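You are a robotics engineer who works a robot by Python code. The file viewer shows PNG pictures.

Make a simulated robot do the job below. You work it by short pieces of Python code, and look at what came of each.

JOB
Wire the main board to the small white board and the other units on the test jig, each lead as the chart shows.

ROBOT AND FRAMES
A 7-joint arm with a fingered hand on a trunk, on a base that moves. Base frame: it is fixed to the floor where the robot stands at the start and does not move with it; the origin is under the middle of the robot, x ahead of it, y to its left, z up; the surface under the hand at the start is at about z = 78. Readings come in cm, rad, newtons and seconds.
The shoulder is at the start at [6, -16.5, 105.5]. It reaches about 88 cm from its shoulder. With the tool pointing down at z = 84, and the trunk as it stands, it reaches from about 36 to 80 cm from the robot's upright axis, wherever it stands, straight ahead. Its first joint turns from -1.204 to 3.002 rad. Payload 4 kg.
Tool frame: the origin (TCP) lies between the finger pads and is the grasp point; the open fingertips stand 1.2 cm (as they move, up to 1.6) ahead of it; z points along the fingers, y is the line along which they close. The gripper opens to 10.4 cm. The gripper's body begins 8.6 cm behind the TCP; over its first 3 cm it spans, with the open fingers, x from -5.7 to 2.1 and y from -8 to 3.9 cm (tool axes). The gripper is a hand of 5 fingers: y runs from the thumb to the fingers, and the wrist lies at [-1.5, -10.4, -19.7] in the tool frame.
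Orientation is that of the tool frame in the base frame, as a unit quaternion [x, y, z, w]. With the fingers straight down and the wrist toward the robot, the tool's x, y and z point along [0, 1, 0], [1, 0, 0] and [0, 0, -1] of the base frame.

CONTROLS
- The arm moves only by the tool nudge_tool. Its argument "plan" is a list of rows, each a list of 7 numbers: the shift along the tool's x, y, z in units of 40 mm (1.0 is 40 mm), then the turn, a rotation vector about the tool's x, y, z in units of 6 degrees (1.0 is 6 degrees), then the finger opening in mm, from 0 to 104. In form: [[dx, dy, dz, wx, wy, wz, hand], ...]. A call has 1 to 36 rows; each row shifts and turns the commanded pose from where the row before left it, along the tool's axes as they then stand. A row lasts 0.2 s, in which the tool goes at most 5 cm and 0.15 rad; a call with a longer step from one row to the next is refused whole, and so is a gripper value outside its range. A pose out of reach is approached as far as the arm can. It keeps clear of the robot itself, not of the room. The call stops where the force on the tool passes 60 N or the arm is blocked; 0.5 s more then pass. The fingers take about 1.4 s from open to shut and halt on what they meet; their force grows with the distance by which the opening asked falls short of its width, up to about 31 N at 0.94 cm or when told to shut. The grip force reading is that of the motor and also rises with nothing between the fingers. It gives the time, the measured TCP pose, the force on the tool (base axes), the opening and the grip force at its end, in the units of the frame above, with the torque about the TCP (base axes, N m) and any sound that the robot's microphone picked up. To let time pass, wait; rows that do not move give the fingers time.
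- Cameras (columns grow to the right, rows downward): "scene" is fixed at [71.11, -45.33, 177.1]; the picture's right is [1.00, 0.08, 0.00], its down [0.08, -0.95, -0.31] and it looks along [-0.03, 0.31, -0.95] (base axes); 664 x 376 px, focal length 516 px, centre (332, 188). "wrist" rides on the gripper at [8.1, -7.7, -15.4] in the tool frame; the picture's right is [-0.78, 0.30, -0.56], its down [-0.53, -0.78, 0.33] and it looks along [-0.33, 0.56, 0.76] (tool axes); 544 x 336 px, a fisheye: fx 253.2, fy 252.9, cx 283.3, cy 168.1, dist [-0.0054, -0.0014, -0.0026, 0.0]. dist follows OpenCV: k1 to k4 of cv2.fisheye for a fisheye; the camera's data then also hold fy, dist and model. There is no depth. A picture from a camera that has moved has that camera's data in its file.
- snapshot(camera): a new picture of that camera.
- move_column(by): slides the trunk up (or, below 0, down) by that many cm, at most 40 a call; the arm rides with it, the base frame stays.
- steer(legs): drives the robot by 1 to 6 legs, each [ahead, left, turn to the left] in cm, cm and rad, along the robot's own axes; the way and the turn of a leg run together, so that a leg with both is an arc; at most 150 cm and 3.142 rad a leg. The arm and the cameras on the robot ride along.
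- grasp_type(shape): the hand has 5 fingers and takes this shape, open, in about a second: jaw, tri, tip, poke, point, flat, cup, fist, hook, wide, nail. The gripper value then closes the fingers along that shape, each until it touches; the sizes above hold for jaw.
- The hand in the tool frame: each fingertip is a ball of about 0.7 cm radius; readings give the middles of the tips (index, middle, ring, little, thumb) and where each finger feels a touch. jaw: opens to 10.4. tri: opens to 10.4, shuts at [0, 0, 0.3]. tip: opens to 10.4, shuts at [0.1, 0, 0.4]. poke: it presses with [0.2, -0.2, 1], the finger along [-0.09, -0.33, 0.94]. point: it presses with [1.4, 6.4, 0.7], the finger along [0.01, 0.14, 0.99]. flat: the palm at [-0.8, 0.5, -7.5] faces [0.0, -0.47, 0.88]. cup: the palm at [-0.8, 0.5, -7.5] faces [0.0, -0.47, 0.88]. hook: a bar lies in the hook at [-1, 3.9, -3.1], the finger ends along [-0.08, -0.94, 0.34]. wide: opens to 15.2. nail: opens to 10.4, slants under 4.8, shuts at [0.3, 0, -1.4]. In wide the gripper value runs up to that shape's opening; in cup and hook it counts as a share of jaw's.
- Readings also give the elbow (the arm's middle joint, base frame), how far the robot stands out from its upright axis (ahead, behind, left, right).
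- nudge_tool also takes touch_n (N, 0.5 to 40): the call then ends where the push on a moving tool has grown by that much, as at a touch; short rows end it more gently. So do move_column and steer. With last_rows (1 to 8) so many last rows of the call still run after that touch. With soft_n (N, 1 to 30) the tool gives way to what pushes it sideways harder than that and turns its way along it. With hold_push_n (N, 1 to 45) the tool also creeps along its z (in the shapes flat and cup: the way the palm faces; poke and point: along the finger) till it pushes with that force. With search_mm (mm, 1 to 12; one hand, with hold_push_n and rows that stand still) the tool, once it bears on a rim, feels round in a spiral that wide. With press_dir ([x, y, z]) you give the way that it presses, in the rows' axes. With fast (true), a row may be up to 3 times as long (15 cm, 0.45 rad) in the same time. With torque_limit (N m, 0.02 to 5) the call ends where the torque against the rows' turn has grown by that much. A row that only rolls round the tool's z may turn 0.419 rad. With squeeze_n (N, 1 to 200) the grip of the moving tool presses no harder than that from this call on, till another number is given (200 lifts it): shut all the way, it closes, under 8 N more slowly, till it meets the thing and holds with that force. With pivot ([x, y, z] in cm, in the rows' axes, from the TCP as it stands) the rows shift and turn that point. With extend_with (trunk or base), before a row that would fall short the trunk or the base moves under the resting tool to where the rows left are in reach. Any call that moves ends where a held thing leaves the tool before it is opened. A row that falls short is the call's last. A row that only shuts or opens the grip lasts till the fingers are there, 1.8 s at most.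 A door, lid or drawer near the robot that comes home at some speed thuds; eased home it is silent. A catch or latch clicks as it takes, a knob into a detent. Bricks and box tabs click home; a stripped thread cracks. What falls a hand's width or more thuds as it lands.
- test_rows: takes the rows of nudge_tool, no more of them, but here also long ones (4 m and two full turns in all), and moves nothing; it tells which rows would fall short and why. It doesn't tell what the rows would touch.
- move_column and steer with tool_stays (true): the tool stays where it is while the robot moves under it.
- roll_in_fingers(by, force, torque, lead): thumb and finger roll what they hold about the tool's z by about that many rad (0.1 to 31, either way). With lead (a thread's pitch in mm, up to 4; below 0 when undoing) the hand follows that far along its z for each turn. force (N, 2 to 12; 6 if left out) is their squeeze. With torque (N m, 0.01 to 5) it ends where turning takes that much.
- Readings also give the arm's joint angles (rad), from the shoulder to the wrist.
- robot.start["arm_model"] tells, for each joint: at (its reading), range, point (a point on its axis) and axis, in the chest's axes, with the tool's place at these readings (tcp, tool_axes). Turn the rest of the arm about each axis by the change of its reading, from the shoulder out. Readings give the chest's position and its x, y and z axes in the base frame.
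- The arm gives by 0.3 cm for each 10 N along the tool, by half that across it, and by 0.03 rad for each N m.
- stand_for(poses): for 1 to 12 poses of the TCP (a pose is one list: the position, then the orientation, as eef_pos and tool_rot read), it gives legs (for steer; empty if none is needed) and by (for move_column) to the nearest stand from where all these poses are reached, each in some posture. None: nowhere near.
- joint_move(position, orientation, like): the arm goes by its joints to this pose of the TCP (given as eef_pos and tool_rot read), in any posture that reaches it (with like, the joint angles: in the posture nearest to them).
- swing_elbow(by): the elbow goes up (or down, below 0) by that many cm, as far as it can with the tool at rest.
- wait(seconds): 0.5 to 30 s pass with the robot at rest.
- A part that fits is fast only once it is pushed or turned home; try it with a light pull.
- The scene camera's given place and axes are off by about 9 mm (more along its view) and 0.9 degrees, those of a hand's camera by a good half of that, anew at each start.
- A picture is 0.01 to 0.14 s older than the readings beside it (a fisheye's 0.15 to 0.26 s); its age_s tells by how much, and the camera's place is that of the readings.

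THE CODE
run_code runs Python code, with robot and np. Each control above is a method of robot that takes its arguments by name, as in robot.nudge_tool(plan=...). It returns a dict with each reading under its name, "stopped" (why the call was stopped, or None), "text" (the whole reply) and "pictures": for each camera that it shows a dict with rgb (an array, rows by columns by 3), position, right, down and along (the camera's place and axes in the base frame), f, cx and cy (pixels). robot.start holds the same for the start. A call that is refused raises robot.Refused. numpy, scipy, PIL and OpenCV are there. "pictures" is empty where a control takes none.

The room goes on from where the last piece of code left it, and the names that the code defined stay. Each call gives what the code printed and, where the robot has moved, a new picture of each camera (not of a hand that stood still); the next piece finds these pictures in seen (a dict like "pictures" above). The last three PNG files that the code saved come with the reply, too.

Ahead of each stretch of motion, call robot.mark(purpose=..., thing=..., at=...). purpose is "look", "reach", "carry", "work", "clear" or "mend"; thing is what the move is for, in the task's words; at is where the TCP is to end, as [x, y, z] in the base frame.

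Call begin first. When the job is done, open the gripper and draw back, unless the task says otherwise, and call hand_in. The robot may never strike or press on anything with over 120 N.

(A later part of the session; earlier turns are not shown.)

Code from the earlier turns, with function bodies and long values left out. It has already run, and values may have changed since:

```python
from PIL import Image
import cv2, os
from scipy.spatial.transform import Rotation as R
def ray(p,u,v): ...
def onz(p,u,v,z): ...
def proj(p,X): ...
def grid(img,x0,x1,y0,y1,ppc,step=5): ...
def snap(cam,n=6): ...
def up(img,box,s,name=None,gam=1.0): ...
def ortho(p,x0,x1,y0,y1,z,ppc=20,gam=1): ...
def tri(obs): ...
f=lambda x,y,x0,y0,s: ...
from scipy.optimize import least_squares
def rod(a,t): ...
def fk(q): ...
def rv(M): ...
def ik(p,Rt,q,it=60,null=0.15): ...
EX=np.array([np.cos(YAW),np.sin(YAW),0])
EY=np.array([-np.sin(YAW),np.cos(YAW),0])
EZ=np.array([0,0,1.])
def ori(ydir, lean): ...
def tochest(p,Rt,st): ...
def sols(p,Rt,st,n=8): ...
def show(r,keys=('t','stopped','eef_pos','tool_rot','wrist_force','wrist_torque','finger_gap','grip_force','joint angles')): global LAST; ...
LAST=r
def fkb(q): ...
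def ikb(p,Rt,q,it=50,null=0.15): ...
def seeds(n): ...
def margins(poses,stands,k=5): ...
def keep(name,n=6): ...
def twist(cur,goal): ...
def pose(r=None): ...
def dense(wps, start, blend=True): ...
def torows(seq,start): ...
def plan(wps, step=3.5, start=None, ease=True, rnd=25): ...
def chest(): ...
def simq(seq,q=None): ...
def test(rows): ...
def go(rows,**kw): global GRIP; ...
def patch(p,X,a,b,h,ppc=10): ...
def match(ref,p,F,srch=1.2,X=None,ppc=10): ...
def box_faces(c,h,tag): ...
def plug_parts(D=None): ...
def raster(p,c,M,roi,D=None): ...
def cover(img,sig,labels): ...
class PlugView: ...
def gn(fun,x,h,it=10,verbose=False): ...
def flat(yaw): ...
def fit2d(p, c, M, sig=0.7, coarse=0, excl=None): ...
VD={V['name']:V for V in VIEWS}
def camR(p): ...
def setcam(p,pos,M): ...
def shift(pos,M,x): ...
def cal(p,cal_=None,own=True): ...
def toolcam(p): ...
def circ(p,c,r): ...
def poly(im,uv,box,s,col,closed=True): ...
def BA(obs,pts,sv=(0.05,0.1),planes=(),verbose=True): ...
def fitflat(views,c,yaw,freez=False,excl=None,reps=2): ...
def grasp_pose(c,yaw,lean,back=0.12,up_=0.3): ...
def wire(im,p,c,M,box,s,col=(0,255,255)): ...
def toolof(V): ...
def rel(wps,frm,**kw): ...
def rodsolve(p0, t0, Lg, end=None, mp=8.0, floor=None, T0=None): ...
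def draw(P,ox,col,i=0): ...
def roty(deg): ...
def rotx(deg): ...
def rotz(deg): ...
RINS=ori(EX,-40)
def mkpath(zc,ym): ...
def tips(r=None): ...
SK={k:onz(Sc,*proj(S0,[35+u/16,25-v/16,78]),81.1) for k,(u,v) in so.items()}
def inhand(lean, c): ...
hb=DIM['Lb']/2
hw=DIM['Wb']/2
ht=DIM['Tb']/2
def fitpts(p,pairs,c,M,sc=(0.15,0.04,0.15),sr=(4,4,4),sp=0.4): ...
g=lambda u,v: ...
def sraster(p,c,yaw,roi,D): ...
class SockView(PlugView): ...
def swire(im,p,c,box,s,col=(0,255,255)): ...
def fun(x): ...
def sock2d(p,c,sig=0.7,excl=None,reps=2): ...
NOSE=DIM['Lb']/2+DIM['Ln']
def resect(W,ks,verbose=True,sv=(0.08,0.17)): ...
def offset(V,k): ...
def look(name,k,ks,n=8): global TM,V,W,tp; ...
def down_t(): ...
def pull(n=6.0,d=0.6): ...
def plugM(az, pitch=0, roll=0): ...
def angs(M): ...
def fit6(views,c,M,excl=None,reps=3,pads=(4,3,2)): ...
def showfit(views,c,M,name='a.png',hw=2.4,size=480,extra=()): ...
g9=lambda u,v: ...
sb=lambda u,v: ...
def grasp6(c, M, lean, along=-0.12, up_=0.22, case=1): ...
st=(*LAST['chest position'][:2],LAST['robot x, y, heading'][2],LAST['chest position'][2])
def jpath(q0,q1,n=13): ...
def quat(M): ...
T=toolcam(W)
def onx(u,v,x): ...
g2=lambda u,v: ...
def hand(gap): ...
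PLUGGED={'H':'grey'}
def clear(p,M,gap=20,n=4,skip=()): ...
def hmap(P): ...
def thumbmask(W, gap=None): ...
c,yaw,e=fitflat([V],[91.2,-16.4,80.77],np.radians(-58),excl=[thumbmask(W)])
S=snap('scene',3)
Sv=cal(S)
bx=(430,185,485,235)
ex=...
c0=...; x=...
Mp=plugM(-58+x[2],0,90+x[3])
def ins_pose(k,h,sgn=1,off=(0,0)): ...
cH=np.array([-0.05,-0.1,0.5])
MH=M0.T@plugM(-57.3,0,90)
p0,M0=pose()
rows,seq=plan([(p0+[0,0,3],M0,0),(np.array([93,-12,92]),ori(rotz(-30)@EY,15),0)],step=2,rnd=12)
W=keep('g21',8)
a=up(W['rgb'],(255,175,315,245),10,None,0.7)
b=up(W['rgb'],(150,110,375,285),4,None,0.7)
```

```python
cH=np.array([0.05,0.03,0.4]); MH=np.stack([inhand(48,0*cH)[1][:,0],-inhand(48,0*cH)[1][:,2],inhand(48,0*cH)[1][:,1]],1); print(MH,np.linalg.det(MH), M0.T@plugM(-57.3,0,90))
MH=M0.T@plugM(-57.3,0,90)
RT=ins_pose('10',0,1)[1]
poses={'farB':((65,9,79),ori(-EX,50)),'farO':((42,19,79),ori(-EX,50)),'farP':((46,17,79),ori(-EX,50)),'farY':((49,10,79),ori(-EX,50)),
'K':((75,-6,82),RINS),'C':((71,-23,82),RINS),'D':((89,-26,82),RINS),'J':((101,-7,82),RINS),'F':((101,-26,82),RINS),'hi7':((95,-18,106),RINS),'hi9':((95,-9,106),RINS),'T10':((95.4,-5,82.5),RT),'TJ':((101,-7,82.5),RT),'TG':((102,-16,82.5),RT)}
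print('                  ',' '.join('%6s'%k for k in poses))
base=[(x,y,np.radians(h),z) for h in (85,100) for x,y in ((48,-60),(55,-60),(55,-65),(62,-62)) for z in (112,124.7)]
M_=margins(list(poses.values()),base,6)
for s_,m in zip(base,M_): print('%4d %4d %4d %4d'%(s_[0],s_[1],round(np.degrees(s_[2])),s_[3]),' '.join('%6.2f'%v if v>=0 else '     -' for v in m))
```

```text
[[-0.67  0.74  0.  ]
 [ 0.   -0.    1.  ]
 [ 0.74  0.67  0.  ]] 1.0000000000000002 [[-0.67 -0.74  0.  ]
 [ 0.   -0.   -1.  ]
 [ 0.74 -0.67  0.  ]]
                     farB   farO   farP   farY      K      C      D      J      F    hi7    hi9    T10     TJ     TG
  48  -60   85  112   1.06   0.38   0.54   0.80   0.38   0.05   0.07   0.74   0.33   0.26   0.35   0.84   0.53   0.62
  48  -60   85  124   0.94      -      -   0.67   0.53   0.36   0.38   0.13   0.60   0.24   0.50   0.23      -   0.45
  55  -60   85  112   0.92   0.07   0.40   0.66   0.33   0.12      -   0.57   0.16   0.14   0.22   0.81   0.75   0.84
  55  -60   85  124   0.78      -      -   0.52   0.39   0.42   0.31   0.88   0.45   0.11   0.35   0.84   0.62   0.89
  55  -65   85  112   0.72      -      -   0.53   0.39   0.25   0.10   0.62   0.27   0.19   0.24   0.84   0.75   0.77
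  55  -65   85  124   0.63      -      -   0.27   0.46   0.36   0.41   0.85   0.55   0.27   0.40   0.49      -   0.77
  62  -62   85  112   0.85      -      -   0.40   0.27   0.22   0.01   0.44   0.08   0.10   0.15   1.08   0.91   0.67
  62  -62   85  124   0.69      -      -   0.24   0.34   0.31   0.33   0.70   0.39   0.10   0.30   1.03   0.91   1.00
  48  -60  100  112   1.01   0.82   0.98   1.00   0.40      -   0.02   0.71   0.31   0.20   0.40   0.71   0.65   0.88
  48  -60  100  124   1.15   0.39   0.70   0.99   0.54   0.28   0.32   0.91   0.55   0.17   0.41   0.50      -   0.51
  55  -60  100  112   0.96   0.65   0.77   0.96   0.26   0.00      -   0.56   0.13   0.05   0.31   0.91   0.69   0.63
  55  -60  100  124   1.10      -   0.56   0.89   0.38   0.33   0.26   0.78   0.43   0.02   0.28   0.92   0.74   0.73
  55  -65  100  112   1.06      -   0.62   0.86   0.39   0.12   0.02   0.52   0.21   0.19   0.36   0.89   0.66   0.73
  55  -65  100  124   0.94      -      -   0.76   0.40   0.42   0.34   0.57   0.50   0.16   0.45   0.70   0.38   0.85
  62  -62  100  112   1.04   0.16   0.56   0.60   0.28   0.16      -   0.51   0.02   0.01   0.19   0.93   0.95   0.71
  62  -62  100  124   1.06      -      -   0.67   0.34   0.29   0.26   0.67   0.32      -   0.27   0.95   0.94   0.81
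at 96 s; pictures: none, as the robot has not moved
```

```python
cur=LAST['robot x, y, heading']
r=robot.steer(legs=[twist(cur,(51,-61,np.radians(95)))],tool_stays=True); show(r); print(r['robot x, y, heading'])
p,M=ins_pose('10',3.0,1)
rows,seq=plan([(p+[0,-1,3.5],ori(EY,-25),0),(p,M,0)],step=2.5,rnd=25); test(rows)
r=go(rows,touch_n=6); tips()
W=keep('g22',10); VD['g22']=W; S=snap('scene',2); a=up(W['rgb'],(255,175,315,245),10,None,0.7).copy(); a2=a.copy(); wire(a2,T,cH,MH,(255,175,315,245),10); b=up(W['rgb'],(150,110,375,285),4,None,0.7)
Image.fromarray(np.hstack([a,a2,b[:,:750]])).save('a.png')
```

```text
{'t': 99.3, 'stopped': None, 'eef_pos': [92.52, -12.16, 92.21], 'tool_rot': [0.287, 0.949, -0.035, 0.126], 'wrist_force': [0.2, 0.5, 0.4], 'wrist_torque': [0.02, -0.02, 0.05], 'finger_gap': 1.17, 'grip_force': 15.0, 'joint angles': [0.511, 1.393, -0.805, 1.96, 0.604, -1.391, 1.251]}
[51.04, -60.81, 1.659]
TEST 17 every row is in reach
fingertips at the last pose, as now bent (base frame): [[95.3, -4.0, 85.7], [100.2, -5.6, 89.5], [101.9, -5.8, 88.9], [103.1, -6.0, 88.4], [95.4, -5.9, 85.7]]
{'t': 104.4, 'stopped': None, 'eef_pos': [95.84, -4.96, 85.62], 'tool_rot': [0.026, 0.933, 0.011, -0.359], 'wrist_force': [0.1, -0.1, -0.2], 'wrist_torque': [0.0, 0.04, 0.02], 'finger_gap': 1.17, 'grip_force': 14.5, 'joint angles': [0.393, 1.15, -0.59, 0.883, 2.398, -0.927, -0.593]}
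tips [0.31, 1.07, 0.21] [0.17, -0.89, 0.1] touch [[0.32, 0.55, 0.33], None, None, None, [0.24, -0.37, 0.17]]
at 104 s; pictures: scene, wrist, a.png
```

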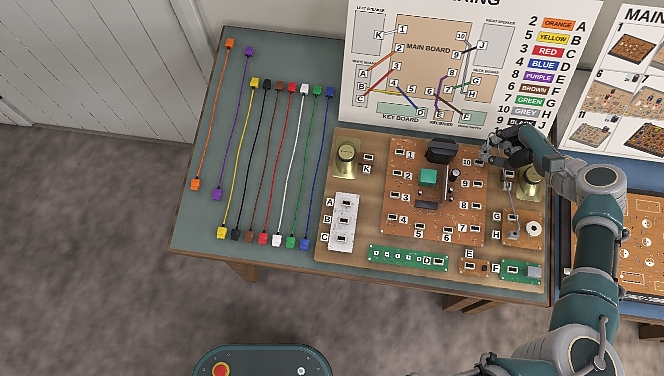

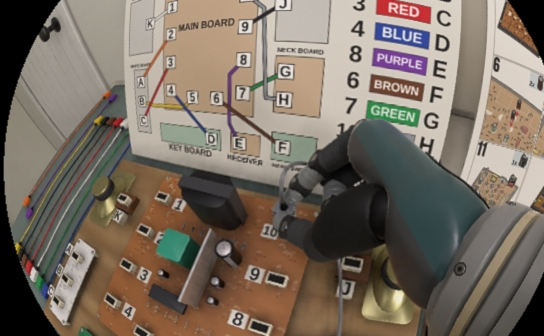

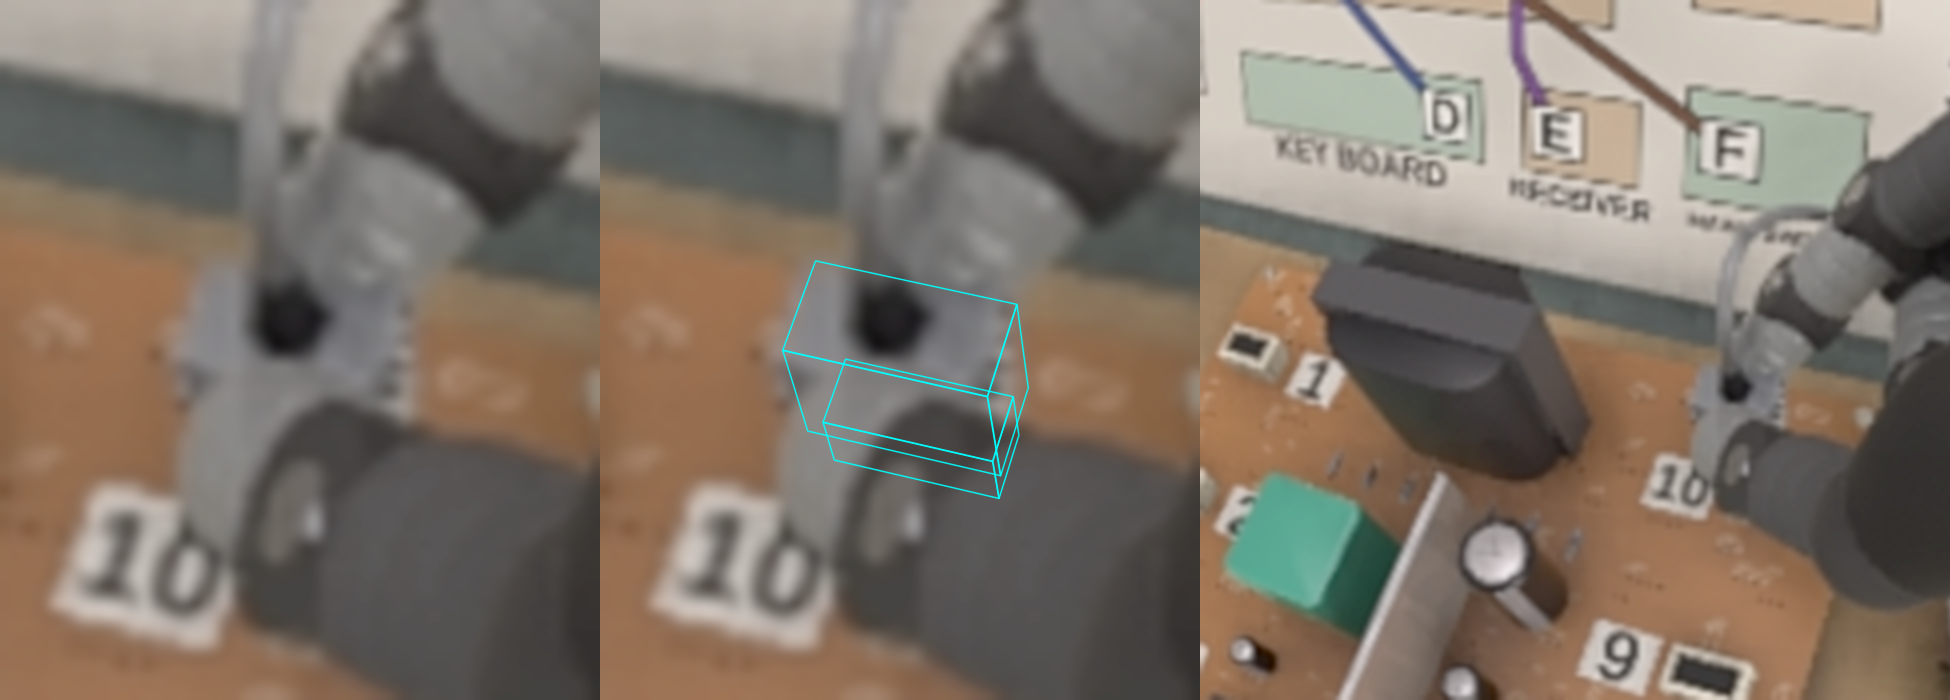

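```python
V=resect(W,['9','8','1','3','4']); tp,TM=offset(V,'10')
g=lambda u,v:np.array(f(u,v,255,175,10))
def corner(c,M,p,uv):
    Cs=[(-hb,a*hw,b*ht) for a in(-1,1) for b in(-1,1)]; return min(Cs,key=lambda P:np.linalg.norm(proj(p,c+M@np.array(P))-uv))
prs=[(corner(cH,MH,T,g(*uv)),g(*uv)) for uv in((205,265),(172,352),(378,392))]+[((-hb-0.1,0,0),g(290,320))]
cH,MH=fitpts(T,prs,cH,MH,sc=(0.2,0.2,0.04),sr=(3,3,3)); print(cH); offset(V,'10')
Sv=cal(S); u,v=proj(Sv,tp).astype(int); bx=(u-16,v-16,u+16,v+16); i3=up(S['rgb'],bx,20,None,0.8).copy(); i4=i3.copy(); wire(i4,Sv,tp+TM@cH,TM@MH,bx,20)
a2=up(W['rgb'],(262,185,312,235),12.8,None,0.7).copy(); wire(a2,T,cH,MH,(262,185,312,235),12.8)
Image.fromarray(np.hstack([a2,i3,i4])).save('a.png')
```

```text
resect  9(2.5,-0.3|10) 8(2.5,0.1|12) 1(1.6,0.1|8) 3(1.6,0.1|10) 4(1.6,0.3|11) 
  x [-0.15  0.02  0.01 -0.01 -0.13  0.06] res [0.2 0.1 0.1 0.1 0. ]
nose tip - socket (ex,ey,z): -0.06 0.01 2.85  nose lean x -0.1 y 0.1 yaw 0.0  tool-reading [-0.19 -0.06 -0.  ]
fit [ 0.04 -0.07  0.   -1.15 -0.73  1.07] res 0.18202556989422192
[0.07 0.03 0.47]
nose tip - socket (ex,ey,z): -0.10 -0.02 2.81  nose lean x 0.9 y -0.7 yaw 1.2  tool-reading [-0.19 -0.06 -0.  ]
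at 104 s; pictures: a.png
```

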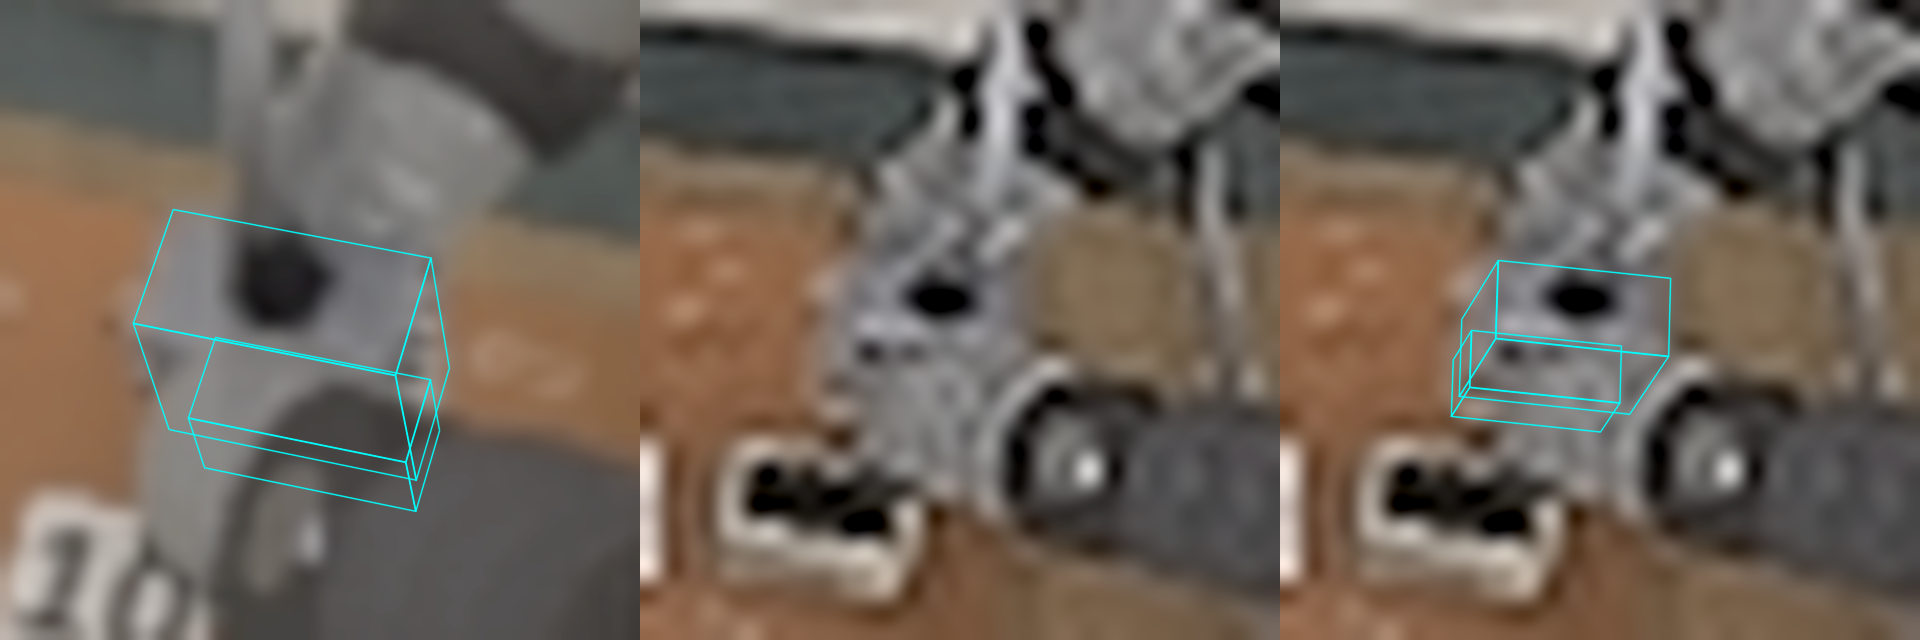

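```python
def lower(k,sgn,tp,TM,off=(0,0),n=4):
    p,M=ins_pose(k,0.35,sgn,off); p2,_=ins_pose(k,-0.6,sgn,off)
    rows=rel([(p,M,0)],(tp,TM),step=0.5,ease=False)+plan([(p2,M,0)],start=(p,M,0),step=0.19,ease=False)[0]
    z0=pose()[0][2]-tp[2]; r=go(rows,touch_n=n); zr=ins_pose(k,0,sgn)[0][2]+z0
    print('depth %.2f'%(pose()[0][2]-zr),heard(r)); return zr
def heard(r): return [l for l in r['text'].split('\n') if l.startswith('heard')]
def press(zr,n=12,s=2):
    r=go([[0,0,0,0,0,0,0]]*3,hold_push_n=n,press_dir=down_t(),search_mm=s); print('depth %.2f'%(pose()[0][2]-zr),heard(r)); return r
robot.mark(purpose='work',thing='grey plug into socket 10',at=[95.8,-5,82])
zr=lower('10',1,tp,TM); r=press(zr); tips()
look('g23','10',['9','8','1','3','4'])
```

```text
{'t': 107.3, 'stopped': "stopped in row 11: the force on the tool changed by as much as was asked; the commanded pose now lies on the row's line, as far along as the tool got", 'eef_pos': [95.84, -5.08, 82.68], 'tool_rot': [0.034, 0.929, 0.021, -0.367], 'wrist_force': [-0.3, 2.2, 0.6], 'wrist_torque': [0.02, -0.02, -0.01], 'finger_gap': 1.18, 'grip_force': 15.1, 'joint angles': [0.386, 1.073, -0.559, 0.785, 2.403, -0.939, -0.668]}
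depth -0.13 []
{'t': 124.2, 'stopped': None, 'eef_pos': [96.01, -4.89, 82.29], 'tool_rot': [0.032, 0.924, 0.013, -0.38], 'wrist_force': [-3.0, -3.5, 4.3], 'wrist_torque': [0.01, 0.04, -0.02], 'finger_gap': 1.22, 'grip_force': 14.9, 'joint angles': [0.445, 1.016, -0.524, 0.668, 2.337, -1.031, -0.675]}
depth -0.52 []
tips [0.1, 0.9, 0.34] [0.06, -0.93, 0.12] touch [[0.12, 0.49, 0.22], None, None, None, [-0.03, -0.48, 0.18]]
resect  9(1.3,-0.1|10) 8(1.5,0.5|13) 1(0.4,0.1|9) 3(0.3,0.2|11) 4(0.3,0.4|11) 
  x [-0.1   0.02  0.05  0.01  0.01  0.05] res [0.2 0.3 0.1 0.1 0.1]
nose tip - socket (ex,ey,z): 0.08 0.12 -0.54  nose lean x -1.6 y -0.7 yaw 0.4  tool-reading [-0.1  -0.01 -0.04]
at 124 s; pictures: scene, wrist, a.png
```

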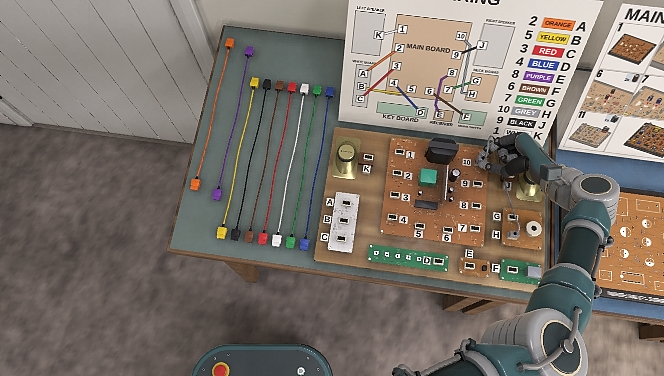

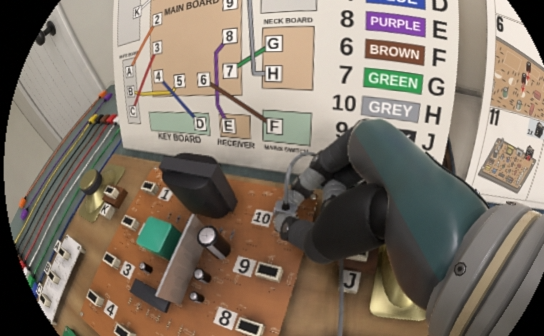

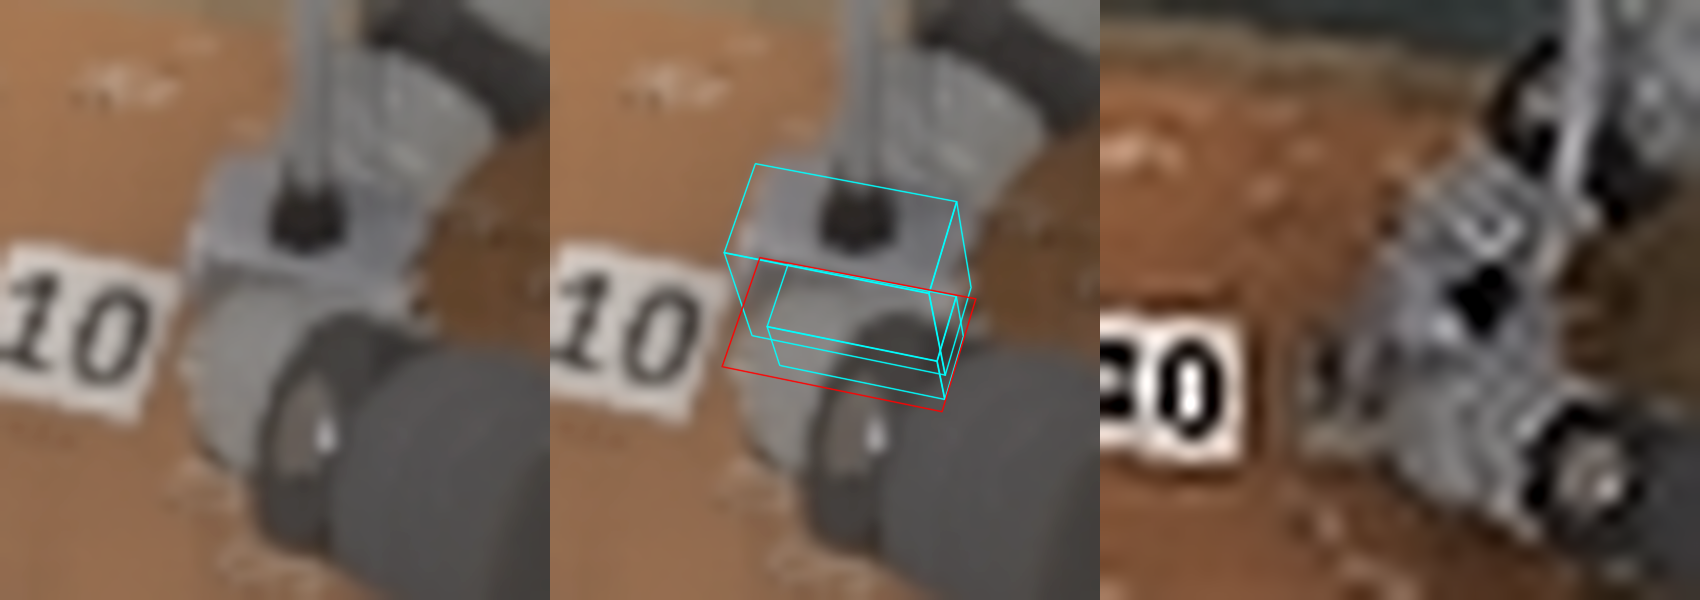

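```python
robot.mark(purpose='mend',thing='grey plug at socket 10',at=[95.9,-5,84.3])
p0,M0=pose(); r=go(plan([(p0+[-0.1,-0.1,2.0],M0,0)],step=0.6,ease=False)[0],touch_n=12); tips()
W=keep('g24',12); VD['g24']=W; S=snap('scene',2); Sv=cal(S); V=resect(W,['9','8','1','3','4']); tp,TM=offset(V,'10')
u,v=proj(Sv,tp).astype(int); bx=(u-16,v-16,u+16,v+16); i3=up(S['rgb'],bx,20,None,0.8).copy(); BOX=(262,185,312,235)
a2=up(W['rgb'],BOX,12.8,None,0.8).copy(); a1=a2.copy(); wire(a2,T,cH,MH,BOX,12.8); print(bx)
Image.fromarray(np.hstack([a1,a2,i3])).save('a.png')
```

```text
{'t': 125.5, 'stopped': None, 'eef_pos': [95.97, -4.99, 84.12], 'tool_rot': [0.033, 0.925, 0.013, -0.378], 'wrist_force': [0.5, 0.1, 0.9], 'wrist_torque': [0.02, -0.03, 0.01], 'finger_gap': 0.99, 'grip_force': 15.0, 'joint angles': [0.393, 1.075, -0.504, 0.782, 2.347, -0.993, -0.616]}
tips [0.09, 1.07, 0.29] [-0.28, -0.89, 0.06] touch [[-0.01, 0.55, 0.33], None, None, None, [-0.24, -0.42, 0.2]]
resect  9(0.3,0.3|10) 8(0.3,0.6|13) 1(0.3,0.5|9) 3(0.3,0.3|11) 4(0.3,0.3|10) 
  x [-0.01 -0.02 -0.    0.05 -0.05  0.01] res [0.1 0.2 0.1 0.1 0.1]
nose tip - socket (ex,ey,z): 0.12 0.06 1.35  nose lean x -1.3 y -0.7 yaw 0.4  tool-reading [-0.02  0.02  0.03]
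(np.int64(469), np.int64(139), np.int64(501), np.int64(171))
at 126 s; pictures: scene, wrist, a.png
```

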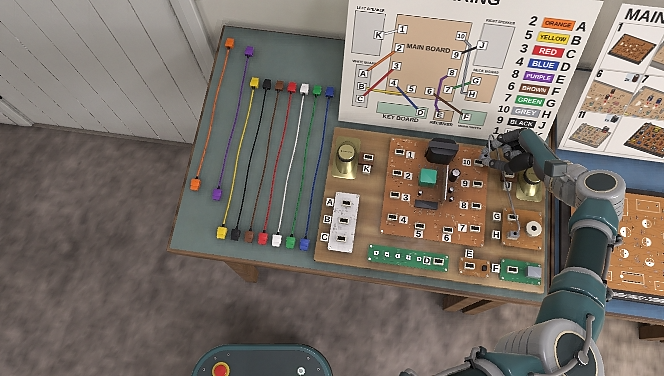

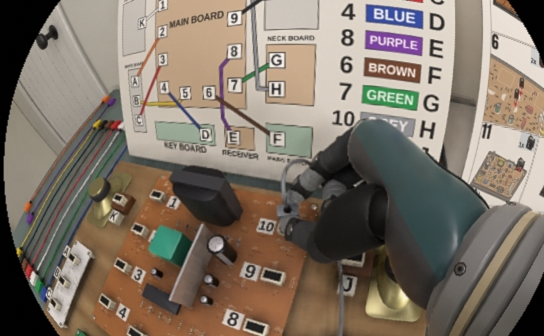

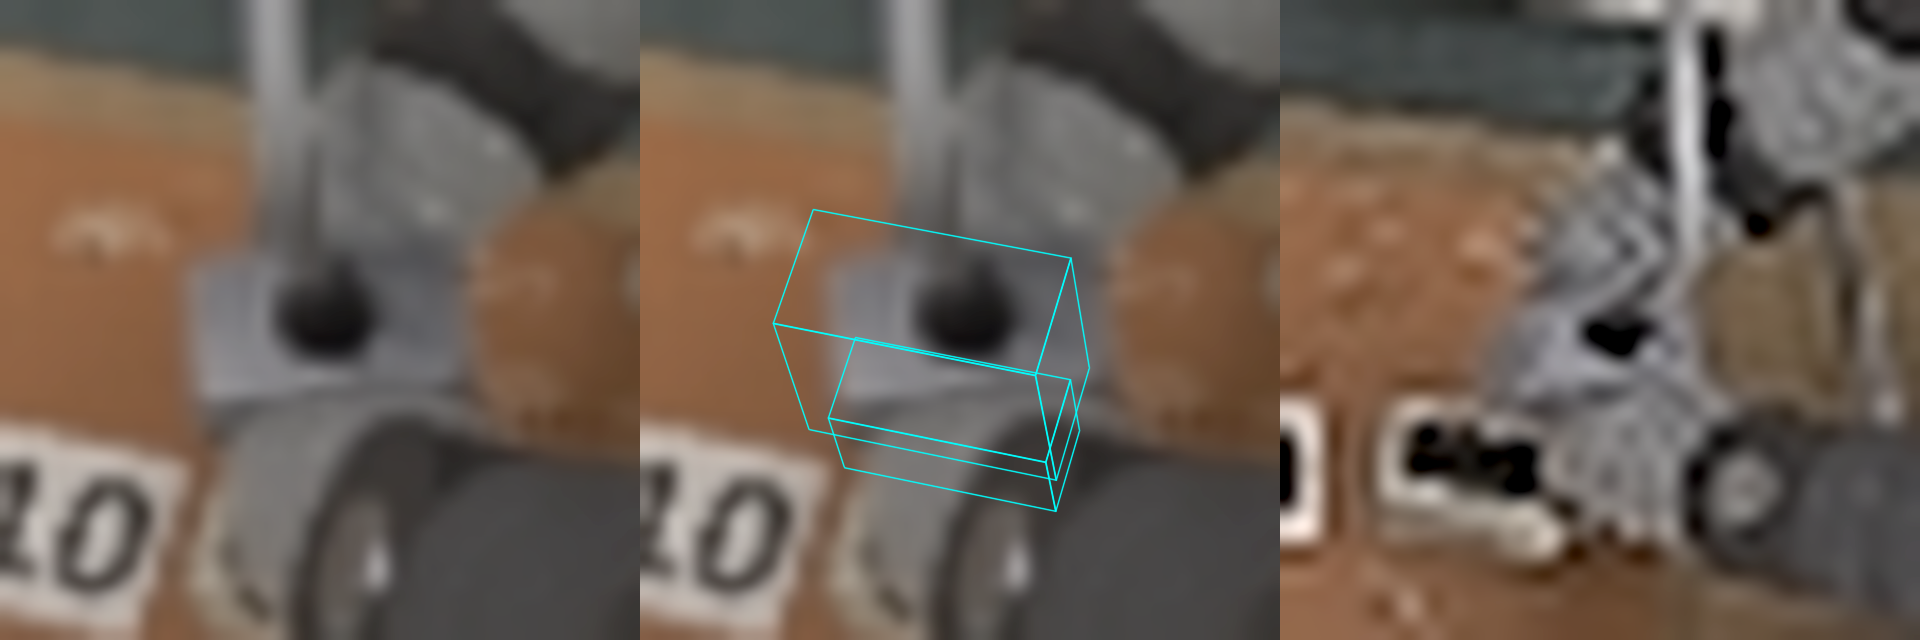

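```python
def snapf(cam,n):
    return np.mean([robot.snapshot(camera=cam)['pictures'][cam]['rgb'].astype(np.float32) for _ in range(n)],0)
Wf=snapf('wrist',25)
def enh(If,box,s,lo=2,hi=98):
    x0,y0,x1,y1=box; c=If[y0-4:y1+4,x0-4:x1+4].astype(np.float32); c=c+1.2*(c-cv2.GaussianBlur(c,(0,0),1.0)); c=c[4:-4,4:-4]
    L=c.mean(2,keepdims=True); c=L+(c-L)*1.8; a,b=np.percentile(L,[lo,hi]); c=np.clip((c-a)/(b-a),0,1)
    return (255*np.clip(cv2.resize(c,None,fx=s,fy=s,interpolation=cv2.INTER_CUBIC),0,1)).astype(np.uint8)
a=enh(Wf,(268,195,308,227),22); b=up(S['rgb'],(474,144,496,166),32,None,0.9)
Image.fromarray(np.hstack([a,b])).save('a.png')
```

```text
at 126 s; pictures: a.png
```

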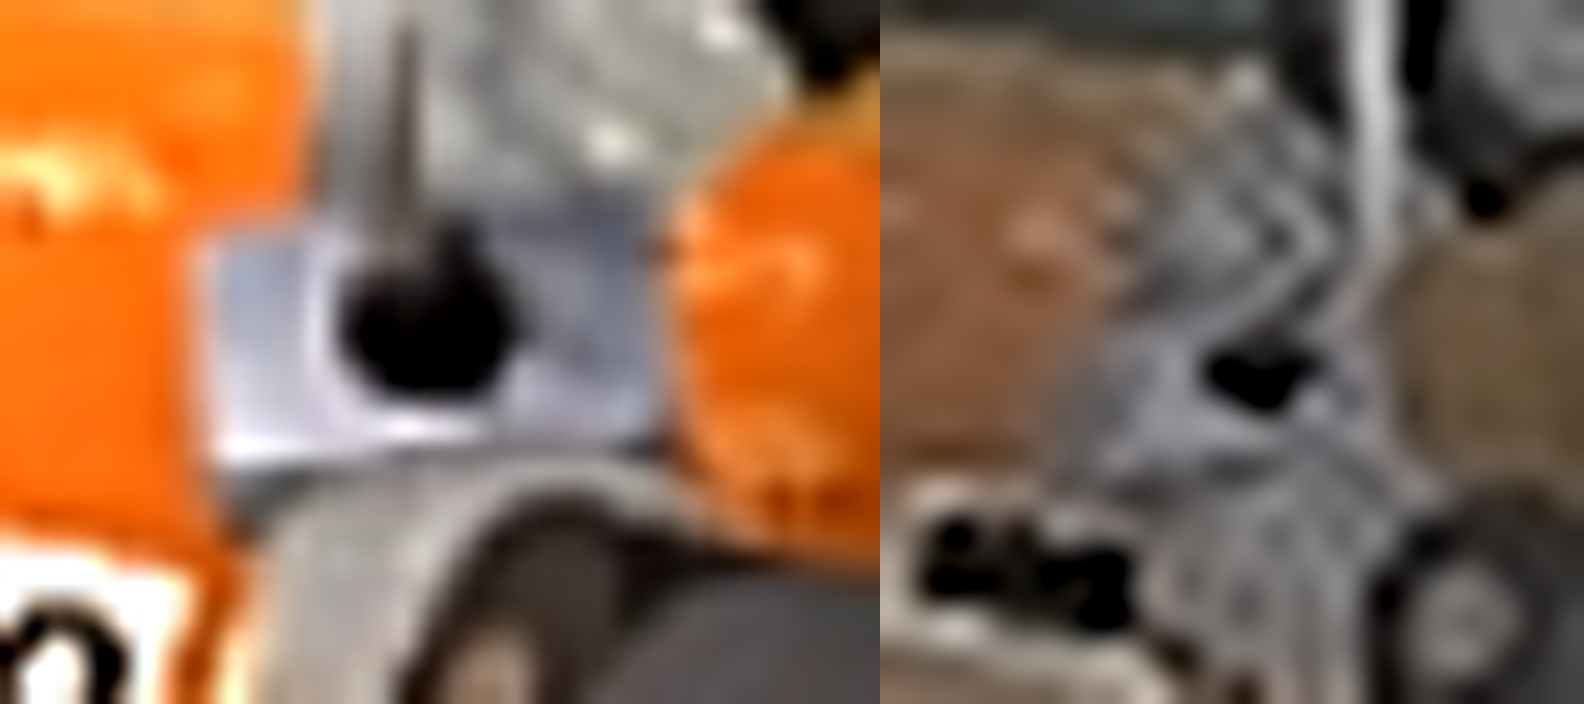

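```python
def campose_in_tool(p,tp,TM): return setcam(p,TM.T@(p['position']-tp),TM.T@camR(p))
def fitmulti(obs,c,M,sc=(0.3,0.3,0.3),sr=(15,15,15),extra=None):
    def un(x): return c+M@x[:3],M@R.from_rotvec(np.radians(x[3:])).as_matrix()
    def fun(x):
        cc,MM=un(x); r=[np.ravel([(proj(p,cc+MM@np.array(P))-uv)/sp for p,P,uv,sp in obs]),x[:3]/sc,x[3:]/sr]
        if extra: r.append(extra(cc,MM))
        return np.concatenate(r)
    s=least_squares(fun,np.zeros(6)); sd=np.sqrt(np.diag(np.linalg.inv(s.jac.T@s.jac))); print('fit',s.x,'sd',sd,'res',np.round(s.fun[:2*len(obs)],1)); return un(s.x)
g=lambda u,v:np.array(f(u,v,268,195,22)); ST=campose_in_tool(Sv,tp,TM); gs=lambda u,v:np.array(f(u-880,v,474,144,32))
cs=[(-hb,a*hw,b*ht) for a in(-1,1) for b in(-1,1)]; print([(np.round(P,1),np.round((proj(T,cH+MH@np.array(P))-[268,195])*22)) for P in cs])
mid=(np.array(LAST['fingertips'][0])+LAST['fingertips'][4])/2
obs=[(T,corner(cH+[-.2,-.1,0],MH,T,g(*uv)),g(*uv),0.35) for uv in((197,240),(215,468),(678,432),(660,195))]+[(T,(-hb-0.12,0,0),g(430,322),0.35),(ST,(-hb-0.15,0,0),gs(1262,378),0.4)]
print([o[1] for o in obs])
c2,M2=fitmulti(obs,cH,MH,extra=lambda c,M:np.array([(c-mid)@M[:,2]/0.05]))
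print(c2,M2)
a2=enh(Wf,(268,195,308,227),22); wire(a2,T,c2,M2,(268,195,308,227),22); b=up(S['rgb'],(474,144,496,166),32,None,0.9).copy(); wire(b,ST,c2,M2,(474,144,496,166),32)
Image.fromarray(np.hstack([a2,b])).save('a.png')
```

```text
[(array([-0.7, -0.8, -0.4]), array([155., 129.])), (array([-0.7, -0.8,  0.4]), array([ 86., 325.])), (array([-0.7,  0.8, -0.4]), array([598., 213.])), (array([-0.7,  0.8,  0.4]), array([537., 414.]))]
[(-0.695, -0.8, -0.4), (-0.695, -0.8, 0.4), (-0.695, 0.8, 0.4), (-0.695, 0.8, -0.4), (-0.815, 0, 0), (-0.845, 0, 0)]
fit [  0.15   0.25  -0.12 -17.48  14.99  -1.13] sd [0.11 0.07 0.06 1.93 4.64 4.91] res [ 0.3  0.2 -0.6 -0.3 -0.1 -0.9 -0.1  0.6  0.2  0.4  0.7  0.3]
[-0.21  0.15  0.41] [[-0.62 -0.68 -0.4 ]
 [ 0.24  0.32 -0.92]
 [ 0.75 -0.66 -0.03]]
at 126 s; pictures: a.png
```

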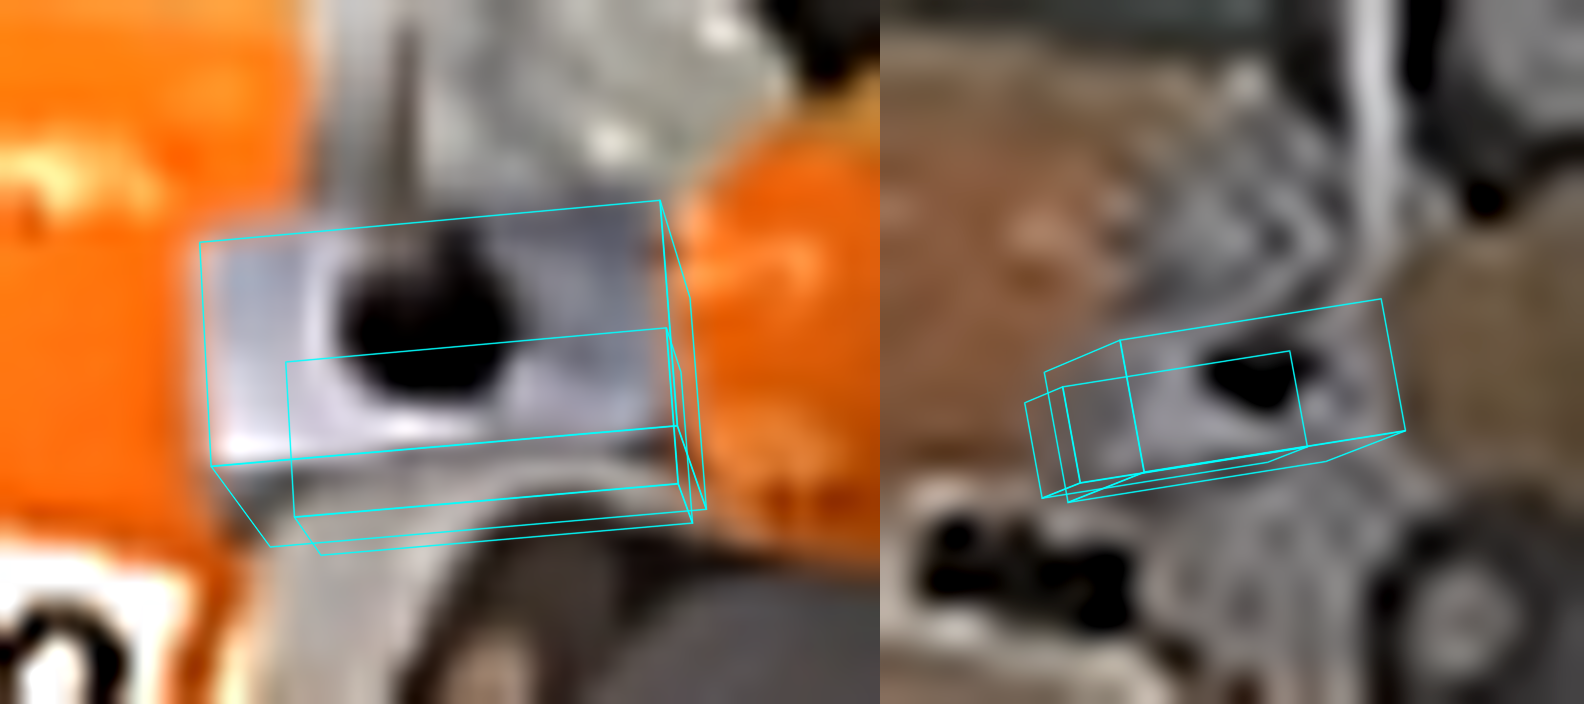

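```python
cH,MH=c2,M2
p,M=ins_pose('10',0.9,1); print(M[:,1],M[:,2],clear(*ins_pose('10',-0.8,1),8))
rows=rel([(p,M,0)],(tp,TM),step=2.5); test(rows); r=go(rows,touch_n=5); tips()
W=keep('g25',8); VD['g25']=W; S=snap('scene',2); Sv=cal(S); V=resect(W,['9','8','1','3','4']); tp,TM=offset(V,'10'); Wf=snapf('wrist',16); ST=campose_in_tool(Sv,tp,TM)
a2=enh(Wf,(268,195,308,227),16); wire(a2,T,cH,MH,(268,195,308,227),16); bx=(471,146,493,168); b=up(S['rgb'],bx,512/22,None,0.9).copy(); b2=b.copy(); wire(b2,ST,cH,MH,bx,512/22); swire(b2,Sv,SK['10'],bx,512/22,(255,0,0))
Image.fromarray(np.hstack([a2,b,b2])).save('a.png')
```

```text
[ 0.37  0.9  -0.24] [-0.66  0.07 -0.75] [(0.1, 'S10', 'idxtip'), (0.96, 'spkR', 'lit'), (1.03, 'SJ', 'lit'), (1.13, 'main', 'idx')]
TEST 7 every row is in reach
fingertips at the last pose, as now bent (base frame): [[95.6, -4.2, 83.5], [99.8, -6.2, 87.9], [101.3, -7.1, 87.4], [102.3, -7.7, 87.0], [95.2, -6.0, 83.9]]
{'t': 127.6, 'stopped': None, 'eef_pos': [95.55, -5.11, 83.83], 'tool_rot': [0.219, 0.909, -0.047, -0.351], 'wrist_force': [-0.2, -0.4, 0.2], 'wrist_torque': [0.01, -0.01, -0.02], 'finger_gap': 0.98, 'grip_force': 15.2, 'joint angles': [0.363, 1.246, -0.705, 1.107, 2.143, -0.661, 0.052]}
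tips [0.09, 1.07, 0.29] [0.02, -0.91, 0.22] touch [[0.12, 0.59, 0.29], None, None, None, [0.11, -0.47, 0.23]]
Traceback (most recent call last):
  File "code42", line 5, in resect
    uv=proj(V,SK[k]); m,e=sock2d(V,SK[k]); P.append(SK[k]); U.append(m); s+=' %s(%.1f,%.1f|%.0f)'%(k,*(m-uv),e)
                          ~~~~~~^^^^^^^^^
  File "code40", line 8, in sock2d
    pv=SockView(p,c,sig,excl=excl); px=np.linalg.norm(c-p['position'])/p['f']
  File "code39", line 26, in __init__
    m=cover((sraster(p,c,YAW,s.roi,SD)>0).astype(np.uint8),0.3,[1])[...,0]>0.3; s.mask=ndi.binary_dilation(m,iterations=pad)
             ~~~~~~~^^^^^^^^^^^^^^^^^^
  File "code39", line 15, in sraster
    x0,y0,x1,y1=roi; img=np.zeros(((y1-y0)*SS,(x1-x0)*SS),np.uint8); M=flat(yaw); eye=M.T@(np.array(p['position'])-c)
                         ~~~~~~~~^^^^^^^^^^^^^^^^^^^^^^^^^^^^^^^^^^
ValueError: negative dimensions are not allowed
at 128 s; pictures: scene, wrist
```

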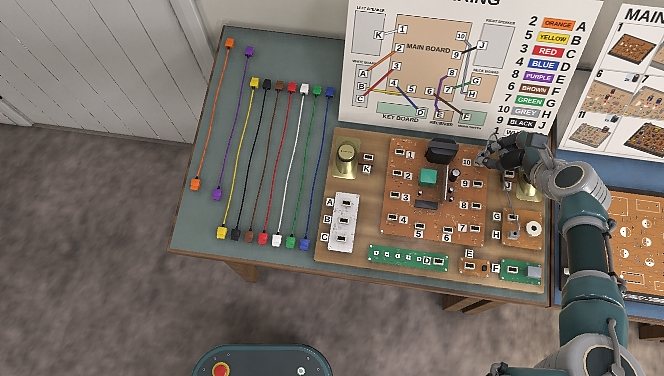

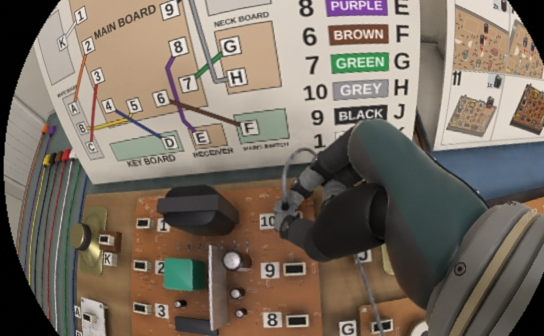

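```python
def hidden(W):
    # pixels covered by the hand or outside the lens circle
    m=np.zeros((336,544),np.uint8)
    cv2.fillPoly(m,[np.array([[268,205],[283,190],[312,155],[352,115],[385,115],[544,215],[544,336],[420,336],[385,250],[322,274],[270,252]])],1)
    yy,xx=np.mgrid[:336,:544]; return (m>0)|(np.hypot(xx-283,yy-168)>272)
HID=hidden(W)
def visible(V,ks=None,occl=()):
    out=[]
    for k in (ks or SK):
        if k in PLUGGED or k in occl: continue
        d=SK[k]-V['position']; 
        if -d[2]/np.linalg.norm(d)<0.4: continue
        uv=proj(V,np.array([SK[k]+EX*a*1.1+EY*b*.7 for a in(-1,1) for b in(-1,1)]))
        if uv[:,0].min()<3 or uv[:,0].max()>540 or uv[:,1].min()<3 or uv[:,1].max()>332: continue
        if HID[uv[:,1].astype(int),uv[:,0].astype(int)].any(): continue
        out.append(k)
    return out
print(visible(cal(W,own=False)))
V=resect(W,['9','8','1','2','3']); tp,TM=offset(V,'10'); Wf=snapf('wrist',16); ST=campose_in_tool(Sv,tp,TM)
a1=enh(Wf,(268,195,308,227),16); a2=a1.copy(); wire(a2,T,cH,MH,(268,195,308,227),16); bx=(471,146,493,168); b=up(S['rgb'],bx,512/22,None,0.9).copy(); b2=b.copy(); wire(b2,ST,cH,MH,bx,512/22); swire(b2,Sv,SK['10'],bx,512/22,(255,0,0))
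Image.fromarray(np.hstack([a1,b,b2])).save('a.png')
```

```text
['1', '2', '3', '8', 'K', 'A']
resect  9(0.2,-0.2|10) 8(0.0,-0.1|11) 1(0.4,-0.4|9) 2(-0.0,-0.4|10) 3(-0.3,-0.5|10) 
  x [-0.01  0.02  0.    0.   -0.04 -0.09] res [0.1 0.  0.3 0.1 0.3]
nose tip - socket (ex,ey,z): 0.05 -0.07 0.84  nose lean x -0.1 y -0.0 yaw 0.4  tool-reading [-0.02 -0.02 -0.01]
at 128 s; pictures: a.png
```

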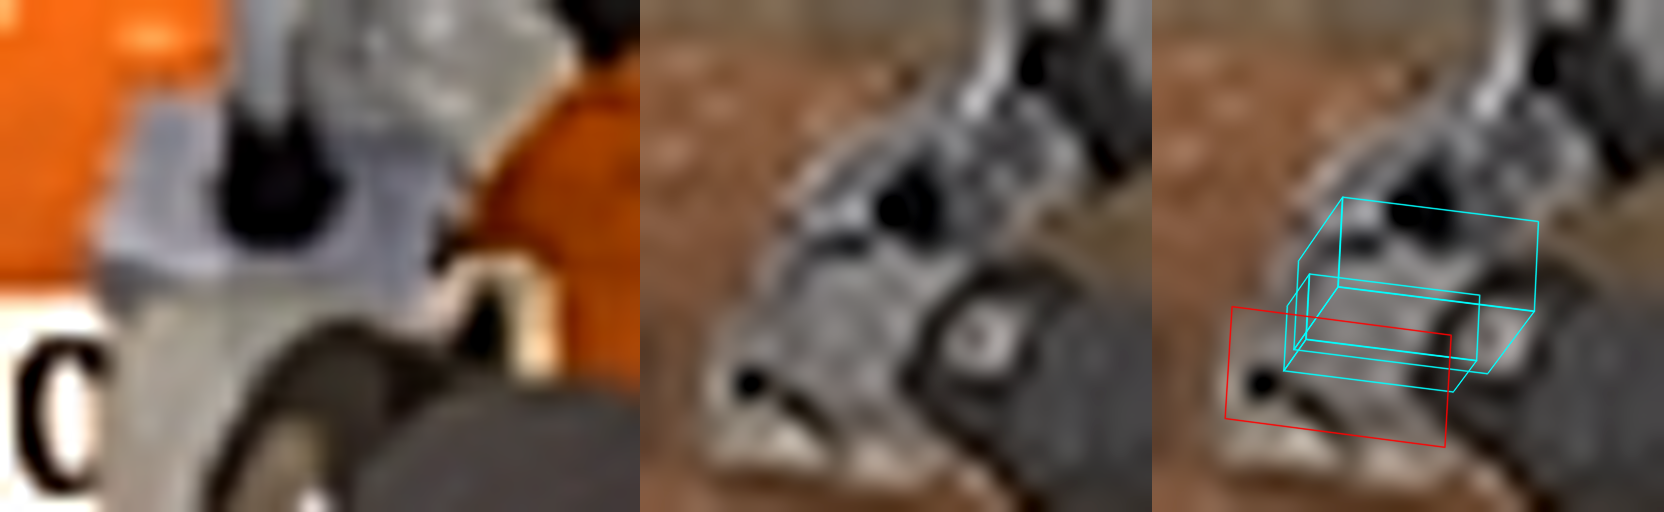

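```python
r=robot.wait(seconds=1.0); show(r); tips()
W=keep('g26',8); VD['g26']=W; S=snap('scene',2); Sv=cal(S); V=resect(W,['9','8','1','2','3'],False); tp,TM=toolof(V); Wf=snapf('wrist',16); ST=campose_in_tool(Sv,tp,TM)
a1=enh(Wf,(268,195,308,227),22); b=up(S['rgb'],(471,146,493,168),32,None,0.9).copy()
Image.fromarray(np.hstack([a1,b])).save('a.png')
```

```text
{'t': 128.6, 'stopped': None, 'eef_pos': [95.55, -5.11, 83.86], 'tool_rot': [0.219, 0.91, -0.047, -0.35], 'wrist_force': [-0.2, 0.4, 0.6], 'wrist_torque': [-0.03, 0.01, -0.03], 'finger_gap': 0.98, 'grip_force': 15.3, 'joint angles': [0.363, 1.246, -0.703, 1.107, 2.143, -0.661, 0.051]}
tips [0.09, 1.07, 0.29] [0.02, -0.91, 0.22] touch [[0.05, 0.55, 0.37], None, None, None, [0.08, -0.38, 0.18]]
at 129 s; pictures: scene, wrist, a.png
```

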